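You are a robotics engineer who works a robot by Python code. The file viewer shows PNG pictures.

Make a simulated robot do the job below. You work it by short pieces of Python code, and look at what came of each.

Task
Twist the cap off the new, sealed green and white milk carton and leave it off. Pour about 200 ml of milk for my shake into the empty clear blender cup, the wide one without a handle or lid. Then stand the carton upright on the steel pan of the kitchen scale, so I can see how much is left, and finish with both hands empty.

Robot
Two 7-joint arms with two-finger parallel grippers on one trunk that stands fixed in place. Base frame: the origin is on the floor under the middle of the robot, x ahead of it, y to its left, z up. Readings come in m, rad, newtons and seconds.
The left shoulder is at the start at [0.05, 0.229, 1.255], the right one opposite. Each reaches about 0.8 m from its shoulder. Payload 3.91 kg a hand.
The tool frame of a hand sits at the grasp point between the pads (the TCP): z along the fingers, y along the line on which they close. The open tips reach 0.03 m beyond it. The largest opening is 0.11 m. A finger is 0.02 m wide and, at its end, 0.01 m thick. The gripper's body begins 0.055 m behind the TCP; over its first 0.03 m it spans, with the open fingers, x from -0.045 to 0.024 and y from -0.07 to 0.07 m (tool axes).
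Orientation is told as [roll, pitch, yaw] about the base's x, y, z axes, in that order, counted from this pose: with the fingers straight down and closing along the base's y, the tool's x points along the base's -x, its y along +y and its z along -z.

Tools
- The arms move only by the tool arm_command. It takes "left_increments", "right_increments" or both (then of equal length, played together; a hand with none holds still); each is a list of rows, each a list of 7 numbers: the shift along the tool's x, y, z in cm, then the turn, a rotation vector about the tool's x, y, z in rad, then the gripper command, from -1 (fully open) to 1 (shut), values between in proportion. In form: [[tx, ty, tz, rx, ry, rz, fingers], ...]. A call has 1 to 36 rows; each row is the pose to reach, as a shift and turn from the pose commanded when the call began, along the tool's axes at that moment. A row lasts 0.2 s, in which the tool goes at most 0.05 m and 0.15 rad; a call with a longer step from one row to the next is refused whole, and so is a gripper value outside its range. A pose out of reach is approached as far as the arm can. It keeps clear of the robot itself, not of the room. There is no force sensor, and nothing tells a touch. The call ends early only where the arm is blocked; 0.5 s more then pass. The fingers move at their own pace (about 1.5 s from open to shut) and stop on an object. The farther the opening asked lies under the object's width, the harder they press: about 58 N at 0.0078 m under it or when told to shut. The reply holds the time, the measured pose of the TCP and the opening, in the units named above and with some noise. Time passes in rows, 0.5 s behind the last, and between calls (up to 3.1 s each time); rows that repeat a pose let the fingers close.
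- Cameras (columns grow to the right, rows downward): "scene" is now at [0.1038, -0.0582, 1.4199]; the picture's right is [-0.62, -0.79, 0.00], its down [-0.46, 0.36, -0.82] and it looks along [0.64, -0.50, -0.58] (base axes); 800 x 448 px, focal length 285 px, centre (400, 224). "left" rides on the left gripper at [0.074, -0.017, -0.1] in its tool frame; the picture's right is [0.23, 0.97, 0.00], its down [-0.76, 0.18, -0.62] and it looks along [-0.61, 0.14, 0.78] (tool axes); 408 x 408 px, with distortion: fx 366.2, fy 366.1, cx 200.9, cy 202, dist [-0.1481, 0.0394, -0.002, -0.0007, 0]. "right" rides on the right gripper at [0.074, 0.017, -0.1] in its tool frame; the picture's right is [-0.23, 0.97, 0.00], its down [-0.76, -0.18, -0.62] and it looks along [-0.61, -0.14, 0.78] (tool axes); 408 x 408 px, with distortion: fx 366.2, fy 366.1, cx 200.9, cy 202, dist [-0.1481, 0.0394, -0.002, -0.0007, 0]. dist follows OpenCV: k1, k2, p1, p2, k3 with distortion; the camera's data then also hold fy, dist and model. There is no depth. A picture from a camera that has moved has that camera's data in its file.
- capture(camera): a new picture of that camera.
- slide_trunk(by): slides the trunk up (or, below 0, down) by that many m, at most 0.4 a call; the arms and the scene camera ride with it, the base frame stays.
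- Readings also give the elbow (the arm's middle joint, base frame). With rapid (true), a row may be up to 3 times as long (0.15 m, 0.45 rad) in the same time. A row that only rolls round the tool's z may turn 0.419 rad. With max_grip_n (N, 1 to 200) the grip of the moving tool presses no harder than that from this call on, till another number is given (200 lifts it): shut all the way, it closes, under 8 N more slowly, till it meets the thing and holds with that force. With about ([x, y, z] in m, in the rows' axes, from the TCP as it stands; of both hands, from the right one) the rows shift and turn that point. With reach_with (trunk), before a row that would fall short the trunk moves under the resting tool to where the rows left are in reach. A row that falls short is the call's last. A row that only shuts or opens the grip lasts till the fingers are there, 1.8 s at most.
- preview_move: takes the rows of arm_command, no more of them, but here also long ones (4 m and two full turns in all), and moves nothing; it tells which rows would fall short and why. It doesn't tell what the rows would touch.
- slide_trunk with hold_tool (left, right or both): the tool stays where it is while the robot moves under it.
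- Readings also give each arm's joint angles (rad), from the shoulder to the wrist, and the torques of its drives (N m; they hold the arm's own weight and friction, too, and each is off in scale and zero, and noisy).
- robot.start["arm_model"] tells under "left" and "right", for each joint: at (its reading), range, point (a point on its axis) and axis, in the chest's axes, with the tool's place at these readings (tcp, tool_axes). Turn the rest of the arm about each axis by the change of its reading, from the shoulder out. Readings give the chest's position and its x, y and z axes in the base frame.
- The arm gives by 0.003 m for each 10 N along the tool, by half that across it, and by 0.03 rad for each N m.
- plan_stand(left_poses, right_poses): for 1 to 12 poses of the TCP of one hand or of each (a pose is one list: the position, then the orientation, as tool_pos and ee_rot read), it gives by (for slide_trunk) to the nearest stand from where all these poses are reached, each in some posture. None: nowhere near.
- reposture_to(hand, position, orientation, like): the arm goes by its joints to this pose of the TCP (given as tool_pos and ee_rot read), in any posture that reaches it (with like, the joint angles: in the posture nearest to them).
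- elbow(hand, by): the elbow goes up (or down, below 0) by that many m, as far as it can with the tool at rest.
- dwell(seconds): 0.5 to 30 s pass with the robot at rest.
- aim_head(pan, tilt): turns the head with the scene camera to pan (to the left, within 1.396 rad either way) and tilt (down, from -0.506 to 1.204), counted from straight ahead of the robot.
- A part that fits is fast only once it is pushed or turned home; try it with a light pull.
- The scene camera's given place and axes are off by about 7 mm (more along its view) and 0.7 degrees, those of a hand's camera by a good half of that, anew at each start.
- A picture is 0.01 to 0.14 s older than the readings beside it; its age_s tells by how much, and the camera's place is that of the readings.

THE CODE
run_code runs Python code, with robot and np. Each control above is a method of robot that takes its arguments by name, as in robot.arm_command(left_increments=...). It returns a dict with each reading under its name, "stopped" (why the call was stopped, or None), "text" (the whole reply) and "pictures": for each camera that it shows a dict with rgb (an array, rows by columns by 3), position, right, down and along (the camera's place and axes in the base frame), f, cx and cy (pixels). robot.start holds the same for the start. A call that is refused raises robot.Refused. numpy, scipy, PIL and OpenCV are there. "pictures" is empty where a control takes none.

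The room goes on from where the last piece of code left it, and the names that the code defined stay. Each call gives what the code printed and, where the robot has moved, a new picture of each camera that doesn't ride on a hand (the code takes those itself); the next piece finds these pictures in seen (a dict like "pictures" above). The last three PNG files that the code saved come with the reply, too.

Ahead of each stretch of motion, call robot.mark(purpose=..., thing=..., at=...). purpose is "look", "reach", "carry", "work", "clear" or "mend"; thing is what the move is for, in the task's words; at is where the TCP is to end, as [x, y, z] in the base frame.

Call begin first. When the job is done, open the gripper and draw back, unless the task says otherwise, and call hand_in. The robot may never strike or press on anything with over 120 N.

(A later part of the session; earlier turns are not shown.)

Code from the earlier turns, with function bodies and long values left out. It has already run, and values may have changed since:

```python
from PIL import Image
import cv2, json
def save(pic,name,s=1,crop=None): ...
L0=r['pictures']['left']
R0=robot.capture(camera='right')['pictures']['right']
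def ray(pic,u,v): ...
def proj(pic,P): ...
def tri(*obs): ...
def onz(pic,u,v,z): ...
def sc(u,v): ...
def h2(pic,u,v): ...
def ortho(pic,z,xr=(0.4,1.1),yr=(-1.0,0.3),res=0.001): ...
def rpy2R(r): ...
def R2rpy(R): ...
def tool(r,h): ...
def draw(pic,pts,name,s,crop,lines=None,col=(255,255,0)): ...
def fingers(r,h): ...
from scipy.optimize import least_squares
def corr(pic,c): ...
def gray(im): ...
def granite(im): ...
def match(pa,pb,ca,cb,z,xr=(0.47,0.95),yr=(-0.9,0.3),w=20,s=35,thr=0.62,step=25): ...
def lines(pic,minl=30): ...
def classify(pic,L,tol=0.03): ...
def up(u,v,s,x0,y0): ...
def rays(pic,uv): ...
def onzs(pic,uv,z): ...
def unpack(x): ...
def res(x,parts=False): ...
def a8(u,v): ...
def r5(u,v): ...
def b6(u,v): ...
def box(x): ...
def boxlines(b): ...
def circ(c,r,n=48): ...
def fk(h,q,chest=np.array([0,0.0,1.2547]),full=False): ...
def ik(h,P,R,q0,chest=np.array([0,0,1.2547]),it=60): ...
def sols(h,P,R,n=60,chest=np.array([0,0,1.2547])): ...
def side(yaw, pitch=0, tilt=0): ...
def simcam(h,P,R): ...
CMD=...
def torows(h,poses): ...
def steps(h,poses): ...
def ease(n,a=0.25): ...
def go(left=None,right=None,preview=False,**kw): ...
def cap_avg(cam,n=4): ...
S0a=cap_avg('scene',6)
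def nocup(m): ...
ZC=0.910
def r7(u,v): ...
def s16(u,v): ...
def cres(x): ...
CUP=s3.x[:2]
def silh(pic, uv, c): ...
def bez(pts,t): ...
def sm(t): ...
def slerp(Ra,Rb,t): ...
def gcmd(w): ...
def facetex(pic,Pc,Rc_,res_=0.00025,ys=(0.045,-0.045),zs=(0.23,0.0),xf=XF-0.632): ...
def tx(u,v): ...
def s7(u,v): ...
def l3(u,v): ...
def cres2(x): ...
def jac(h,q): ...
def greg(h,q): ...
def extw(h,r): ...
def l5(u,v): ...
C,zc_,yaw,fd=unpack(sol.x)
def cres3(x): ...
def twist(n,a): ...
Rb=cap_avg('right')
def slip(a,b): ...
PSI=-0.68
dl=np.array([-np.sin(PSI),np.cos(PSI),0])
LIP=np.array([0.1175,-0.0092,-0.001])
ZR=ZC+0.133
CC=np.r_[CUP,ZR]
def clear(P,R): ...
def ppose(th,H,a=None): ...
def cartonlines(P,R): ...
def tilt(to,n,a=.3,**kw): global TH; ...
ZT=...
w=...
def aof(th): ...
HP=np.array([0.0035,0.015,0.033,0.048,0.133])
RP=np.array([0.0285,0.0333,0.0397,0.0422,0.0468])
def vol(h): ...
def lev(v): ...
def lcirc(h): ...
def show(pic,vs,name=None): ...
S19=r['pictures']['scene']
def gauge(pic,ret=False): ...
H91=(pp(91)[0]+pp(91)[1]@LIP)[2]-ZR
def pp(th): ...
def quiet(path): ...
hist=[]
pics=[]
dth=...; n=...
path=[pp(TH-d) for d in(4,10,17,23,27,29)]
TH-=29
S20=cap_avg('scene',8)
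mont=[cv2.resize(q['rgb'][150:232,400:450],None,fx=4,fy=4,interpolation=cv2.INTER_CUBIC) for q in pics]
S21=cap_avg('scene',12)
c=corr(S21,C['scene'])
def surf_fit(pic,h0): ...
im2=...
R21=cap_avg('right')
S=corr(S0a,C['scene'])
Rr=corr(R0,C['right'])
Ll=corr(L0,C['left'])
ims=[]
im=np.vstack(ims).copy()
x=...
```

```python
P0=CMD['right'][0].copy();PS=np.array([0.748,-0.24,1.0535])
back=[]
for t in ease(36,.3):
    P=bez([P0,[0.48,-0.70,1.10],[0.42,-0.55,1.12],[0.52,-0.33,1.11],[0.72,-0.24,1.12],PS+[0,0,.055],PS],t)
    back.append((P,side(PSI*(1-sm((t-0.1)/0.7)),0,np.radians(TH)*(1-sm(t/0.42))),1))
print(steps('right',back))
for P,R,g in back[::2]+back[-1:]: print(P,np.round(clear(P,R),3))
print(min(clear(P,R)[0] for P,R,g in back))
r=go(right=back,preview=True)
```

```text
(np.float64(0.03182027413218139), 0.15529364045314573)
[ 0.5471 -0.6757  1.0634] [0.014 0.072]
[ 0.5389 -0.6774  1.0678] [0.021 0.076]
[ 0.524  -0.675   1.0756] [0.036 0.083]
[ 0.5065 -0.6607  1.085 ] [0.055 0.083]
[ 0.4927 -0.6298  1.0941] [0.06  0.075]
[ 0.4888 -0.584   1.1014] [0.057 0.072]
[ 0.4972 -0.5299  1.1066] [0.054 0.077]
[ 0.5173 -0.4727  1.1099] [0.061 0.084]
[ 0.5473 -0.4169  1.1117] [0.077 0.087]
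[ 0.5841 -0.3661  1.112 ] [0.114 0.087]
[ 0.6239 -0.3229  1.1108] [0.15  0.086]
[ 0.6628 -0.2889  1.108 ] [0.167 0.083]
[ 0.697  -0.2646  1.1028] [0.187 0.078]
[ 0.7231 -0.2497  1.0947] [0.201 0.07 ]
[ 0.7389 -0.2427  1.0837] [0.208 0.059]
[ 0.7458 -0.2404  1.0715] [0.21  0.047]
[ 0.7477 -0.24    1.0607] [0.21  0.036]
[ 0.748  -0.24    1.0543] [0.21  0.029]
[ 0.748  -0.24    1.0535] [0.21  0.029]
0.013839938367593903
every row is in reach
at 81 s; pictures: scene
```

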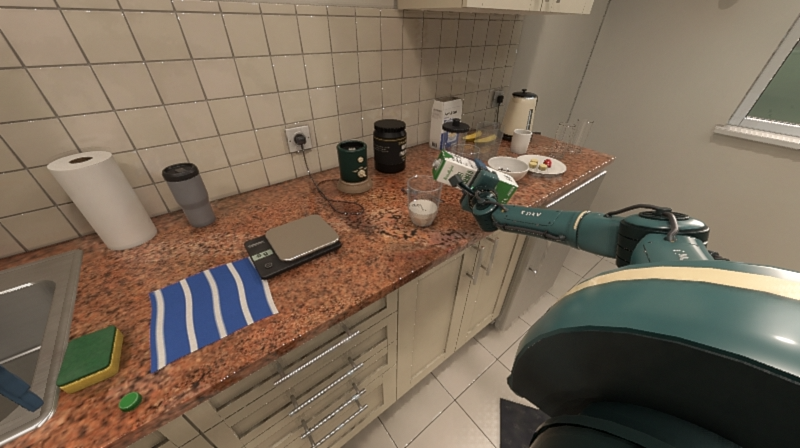

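```python
back=[]
for t in ease(36,.3):
    P=bez([P0,[0.49,-0.70,1.10],[0.44,-0.55,1.12],[0.53,-0.33,1.11],[0.72,-0.24,1.12],PS+[0,0,.055],PS],t)
    back.append((P,side(PSI*(1-sm((t-0.1)/0.7)),0,np.radians(TH)*(1-sm(t/0.48))),1))
print(steps('right',back),[round(clear(P,R)[0],3) for P,R,g in back[:20]])
robot.mark(purpose='carry',thing='green and white milk carton',at=PS.tolist())
r22=go(right=back)
S22=cap_avg('scene',8);R22=cap_avg('right');print(slip(Rb,R22))
save(S22,'a.png',7,(230,150,370,290));save(R22,'r.png',2)
dt,J=extw('right',r22);print(dt.round(2),'W',(dt*J[2]*w).sum()/(J[2]**2*w).sum())
```

```text
(np.float64(0.03145199227095587), 0.1384150447096777) [np.float64(0.014), np.float64(0.016), np.float64(0.021), np.float64(0.026), np.float64(0.034), np.float64(0.042), np.float64(0.05), np.float64(0.056), np.float64(0.052), np.float64(0.05), np.float64(0.047), np.float64(0.044), np.float64(0.044), np.float64(0.05), np.float64(0.051), np.float64(0.057), np.float64(0.072), np.float64(0.091), np.float64(0.113), np.float64(0.135)]
right [ 0.7477 -0.239   1.056 ] err mm [-0.3  1.   2.5] rot [-0.006 -0.002 -0.003] open 0.0669 
  q [0.901, 0.454, -0.948, 1.058, -0.794, -0.443, -1.415] tau [14.94, 0.92, 5.1, 4.02, -0.38, -0.02, 0.02] elbow [0.2812, -0.351, 1.0874]
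clock 88.9 stopped None chest [-0.0007, -0.0003, 1.2577]
[(-1, 0, 0.99), (-1, -1, 1.0), (-1, -1, 1.0), (-1, 0, 0.99), (-1, 0, 0.98)]
[ 1.91 -0.38  0.87  0.62 -0.13  0.08  0.02] W 2.526006983266413
at 89 s; pictures: scene, a.png, r.png
```

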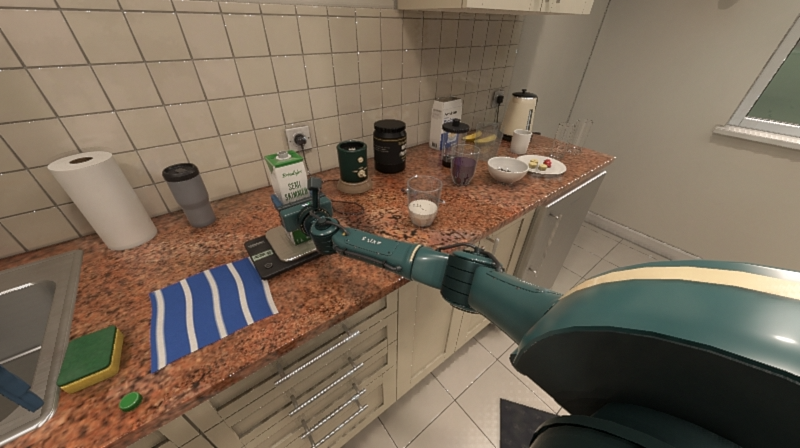

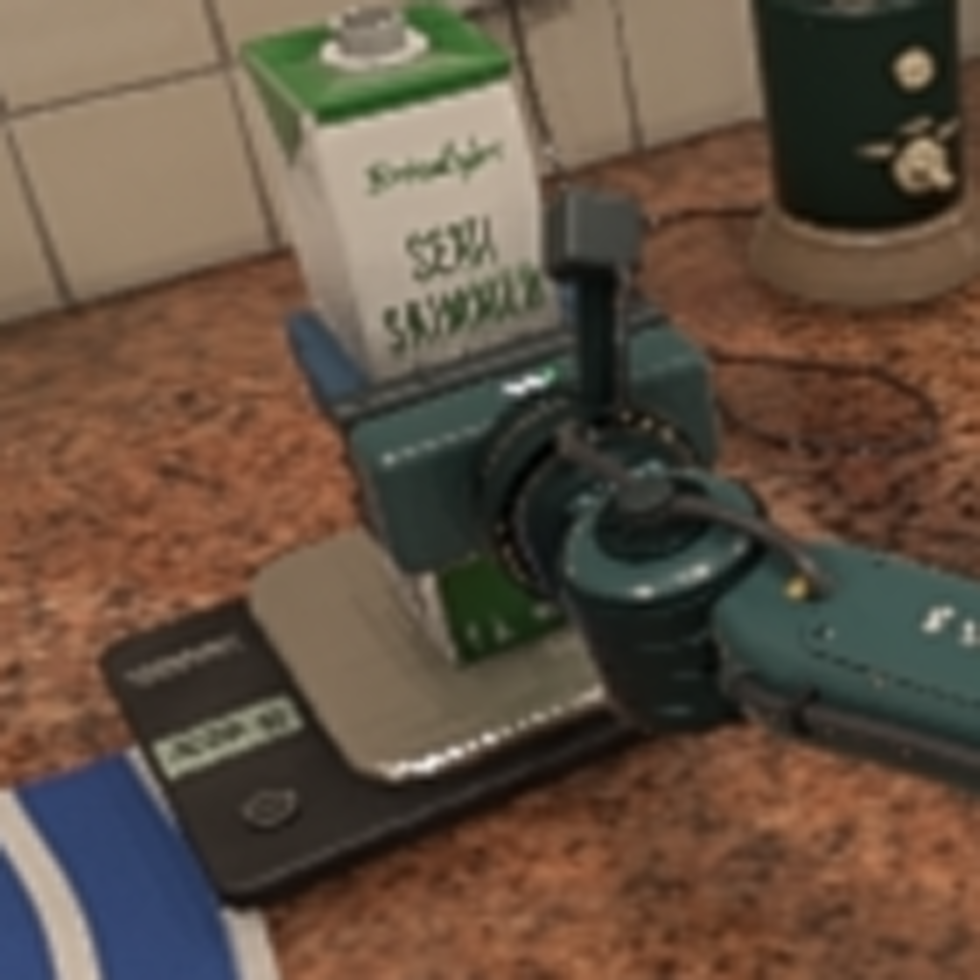

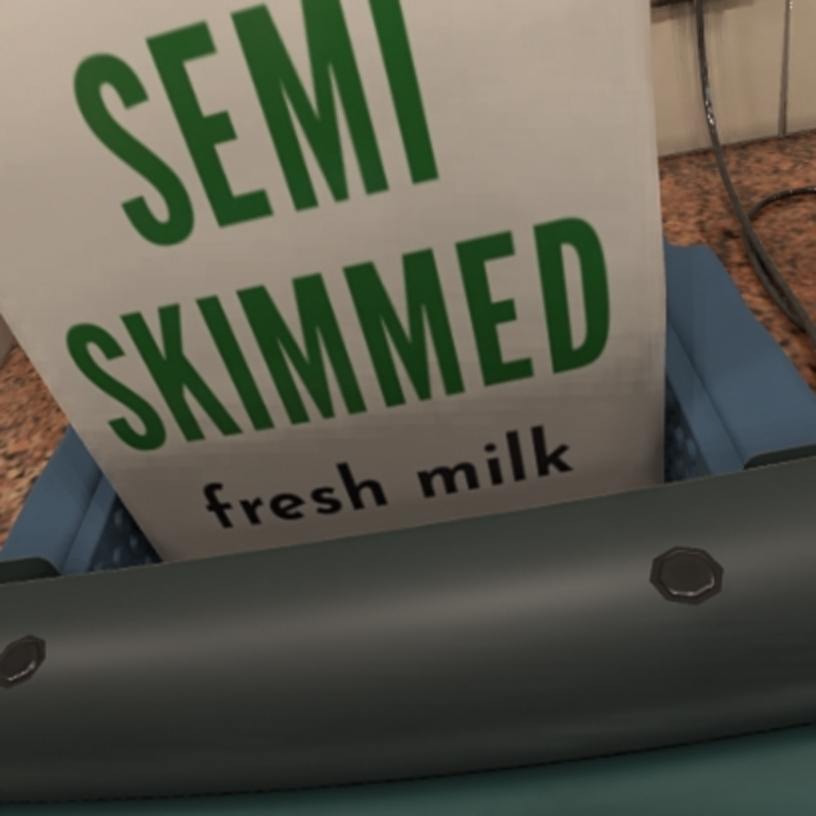

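```python
Ra=CMD['right'][1].copy();PF=np.array([0.55,-0.245,1.08])
path=[(PS,Ra,-1)]+[(bez([PS,PS+[-0.11,0,0],PF],t),Ra,-1) for t in ease(11,.45)]
robot.mark(purpose='clear',thing='green and white milk carton',at=PF.tolist())
r23=go(right=path)
S23=cap_avg('scene',8);R23=cap_avg('right',8)
save(S23,'a.png',5,(230,135,470,300));Image.fromarray(cv2.resize(R23['rgb'],None,fx=2.5,fy=2.5,interpolation=cv2.INTER_CUBIC)).save('r.png')
print(surf_fit(S23,0.054))
```

```text
right [ 0.5511 -0.2466  1.0811] err mm [ 1.1 -1.6  1.1] rot [-0.002  0.002 -0.003] open 0.1097 
  q [0.56, 0.949, -0.963, 2.03, -0.606, -0.909, -1.552] tau [8.85, 3.77, 5.96, 3.93, -0.98, -0.07, 0.04] elbow [0.1608, -0.4705, 1.097]
clock 92.8 stopped None chest [-0.0001, -0.0013, 1.2552]
(array([0.0548, 0.0429, 0.0001]), np.float64(0.4160838921988194))
at 93 s; pictures: scene, a.png, r.png
```

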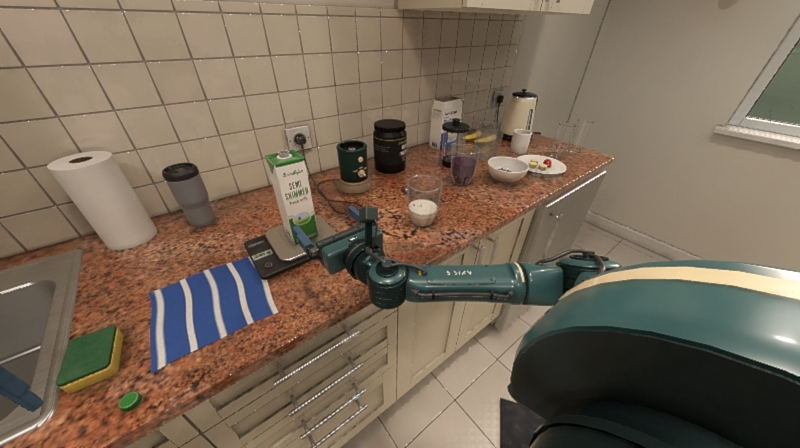

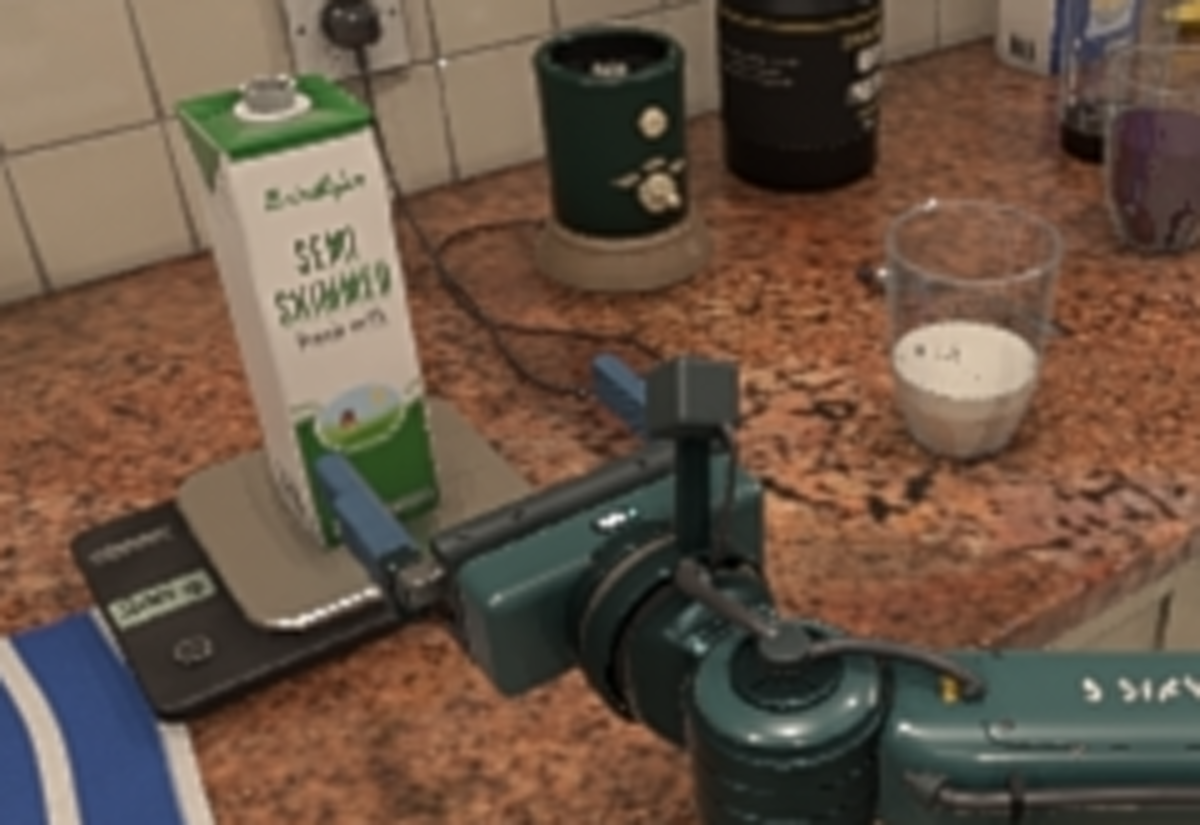

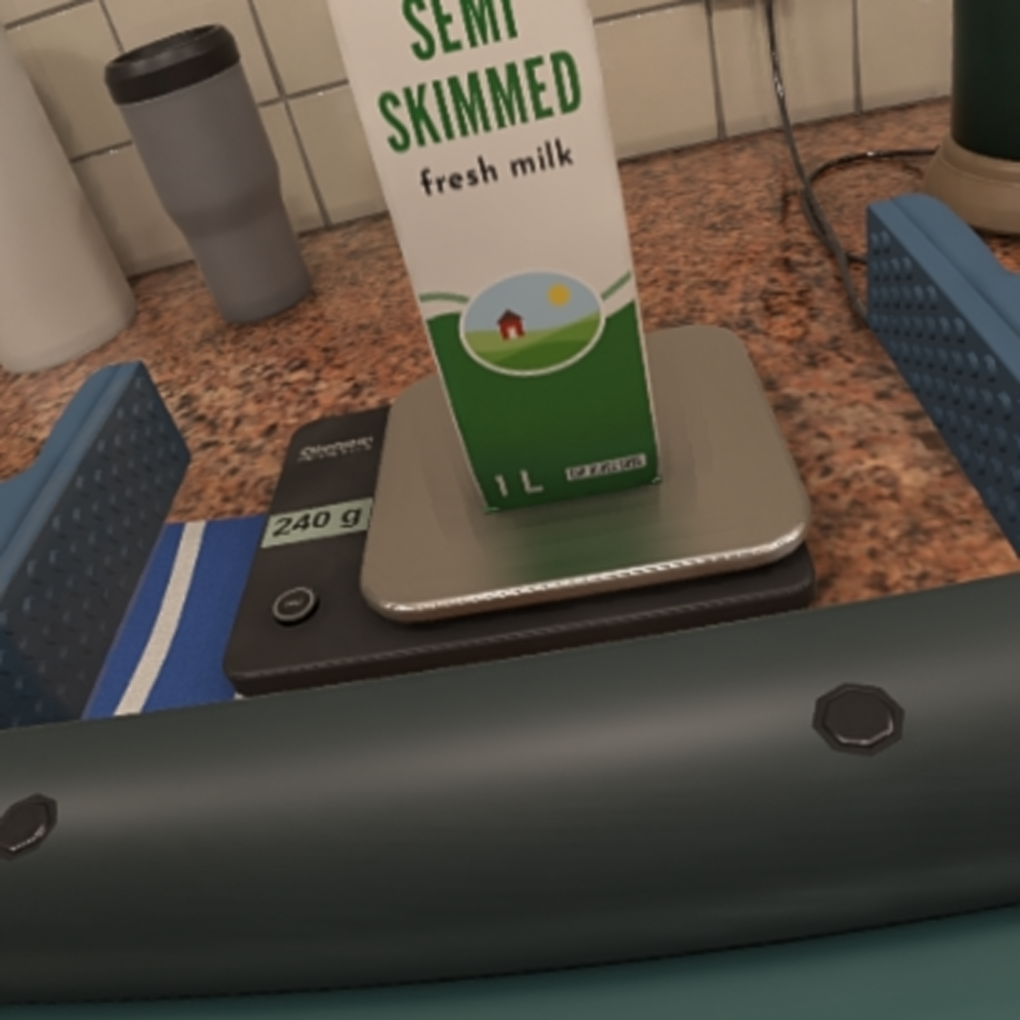

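```python
S24=cap_avg('scene',10)
a=cv2.resize(S0a['rgb'][160:260,380:520],None,fx=5,fy=5,interpolation=cv2.INTER_CUBIC);b=cv2.resize(S24['rgb'][160:260,380:520],None,fx=5,fy=5,interpolation=cv2.INTER_CUBIC)
Image.fromarray(np.hstack([a,b])).save('a.png')
d=np.abs(cv2.GaussianBlur(S24['rgb'],(0,0),1).astype(int)-cv2.GaussianBlur(S0a['rgb'],(0,0),1).astype(int)).sum(2)
Image.fromarray(cv2.resize(np.clip(d*2,0,255).astype(np.uint8),None,fx=1.6,fy=1.6)).save('d.png')
print(r23['left_opening'],r23['right_opening'])
```

```text
0.1099 0.1097
at 93 s; pictures: a.png, d.png
```

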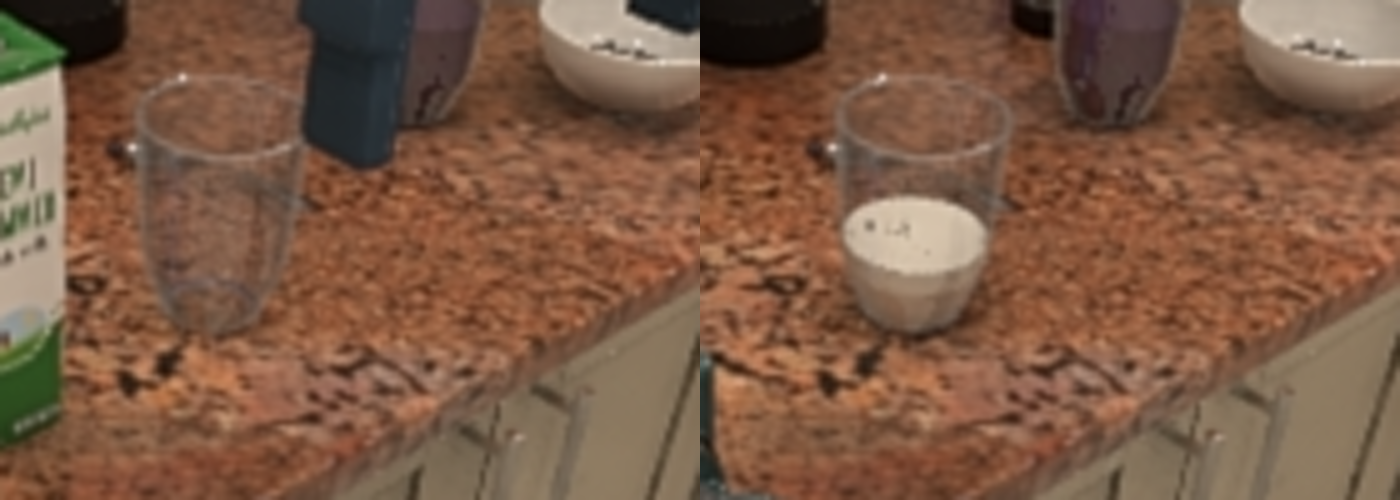

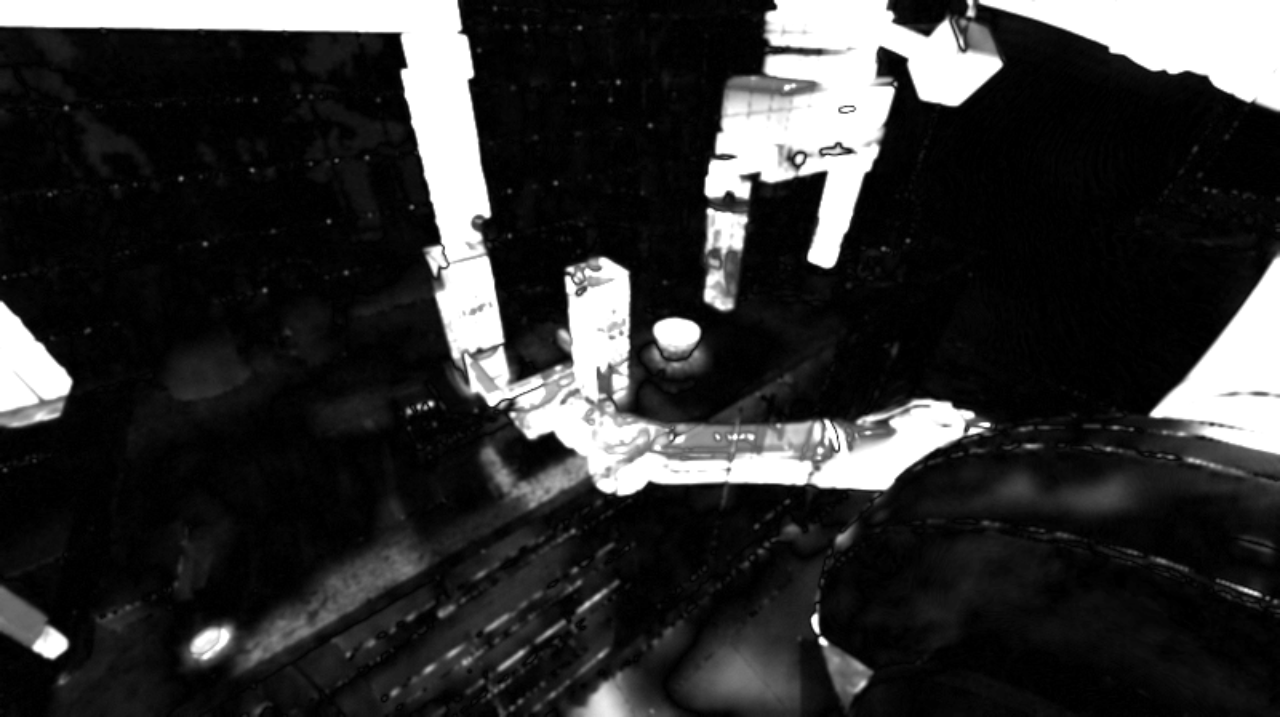

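Request:
hand_in()

```text
Handed in.
```

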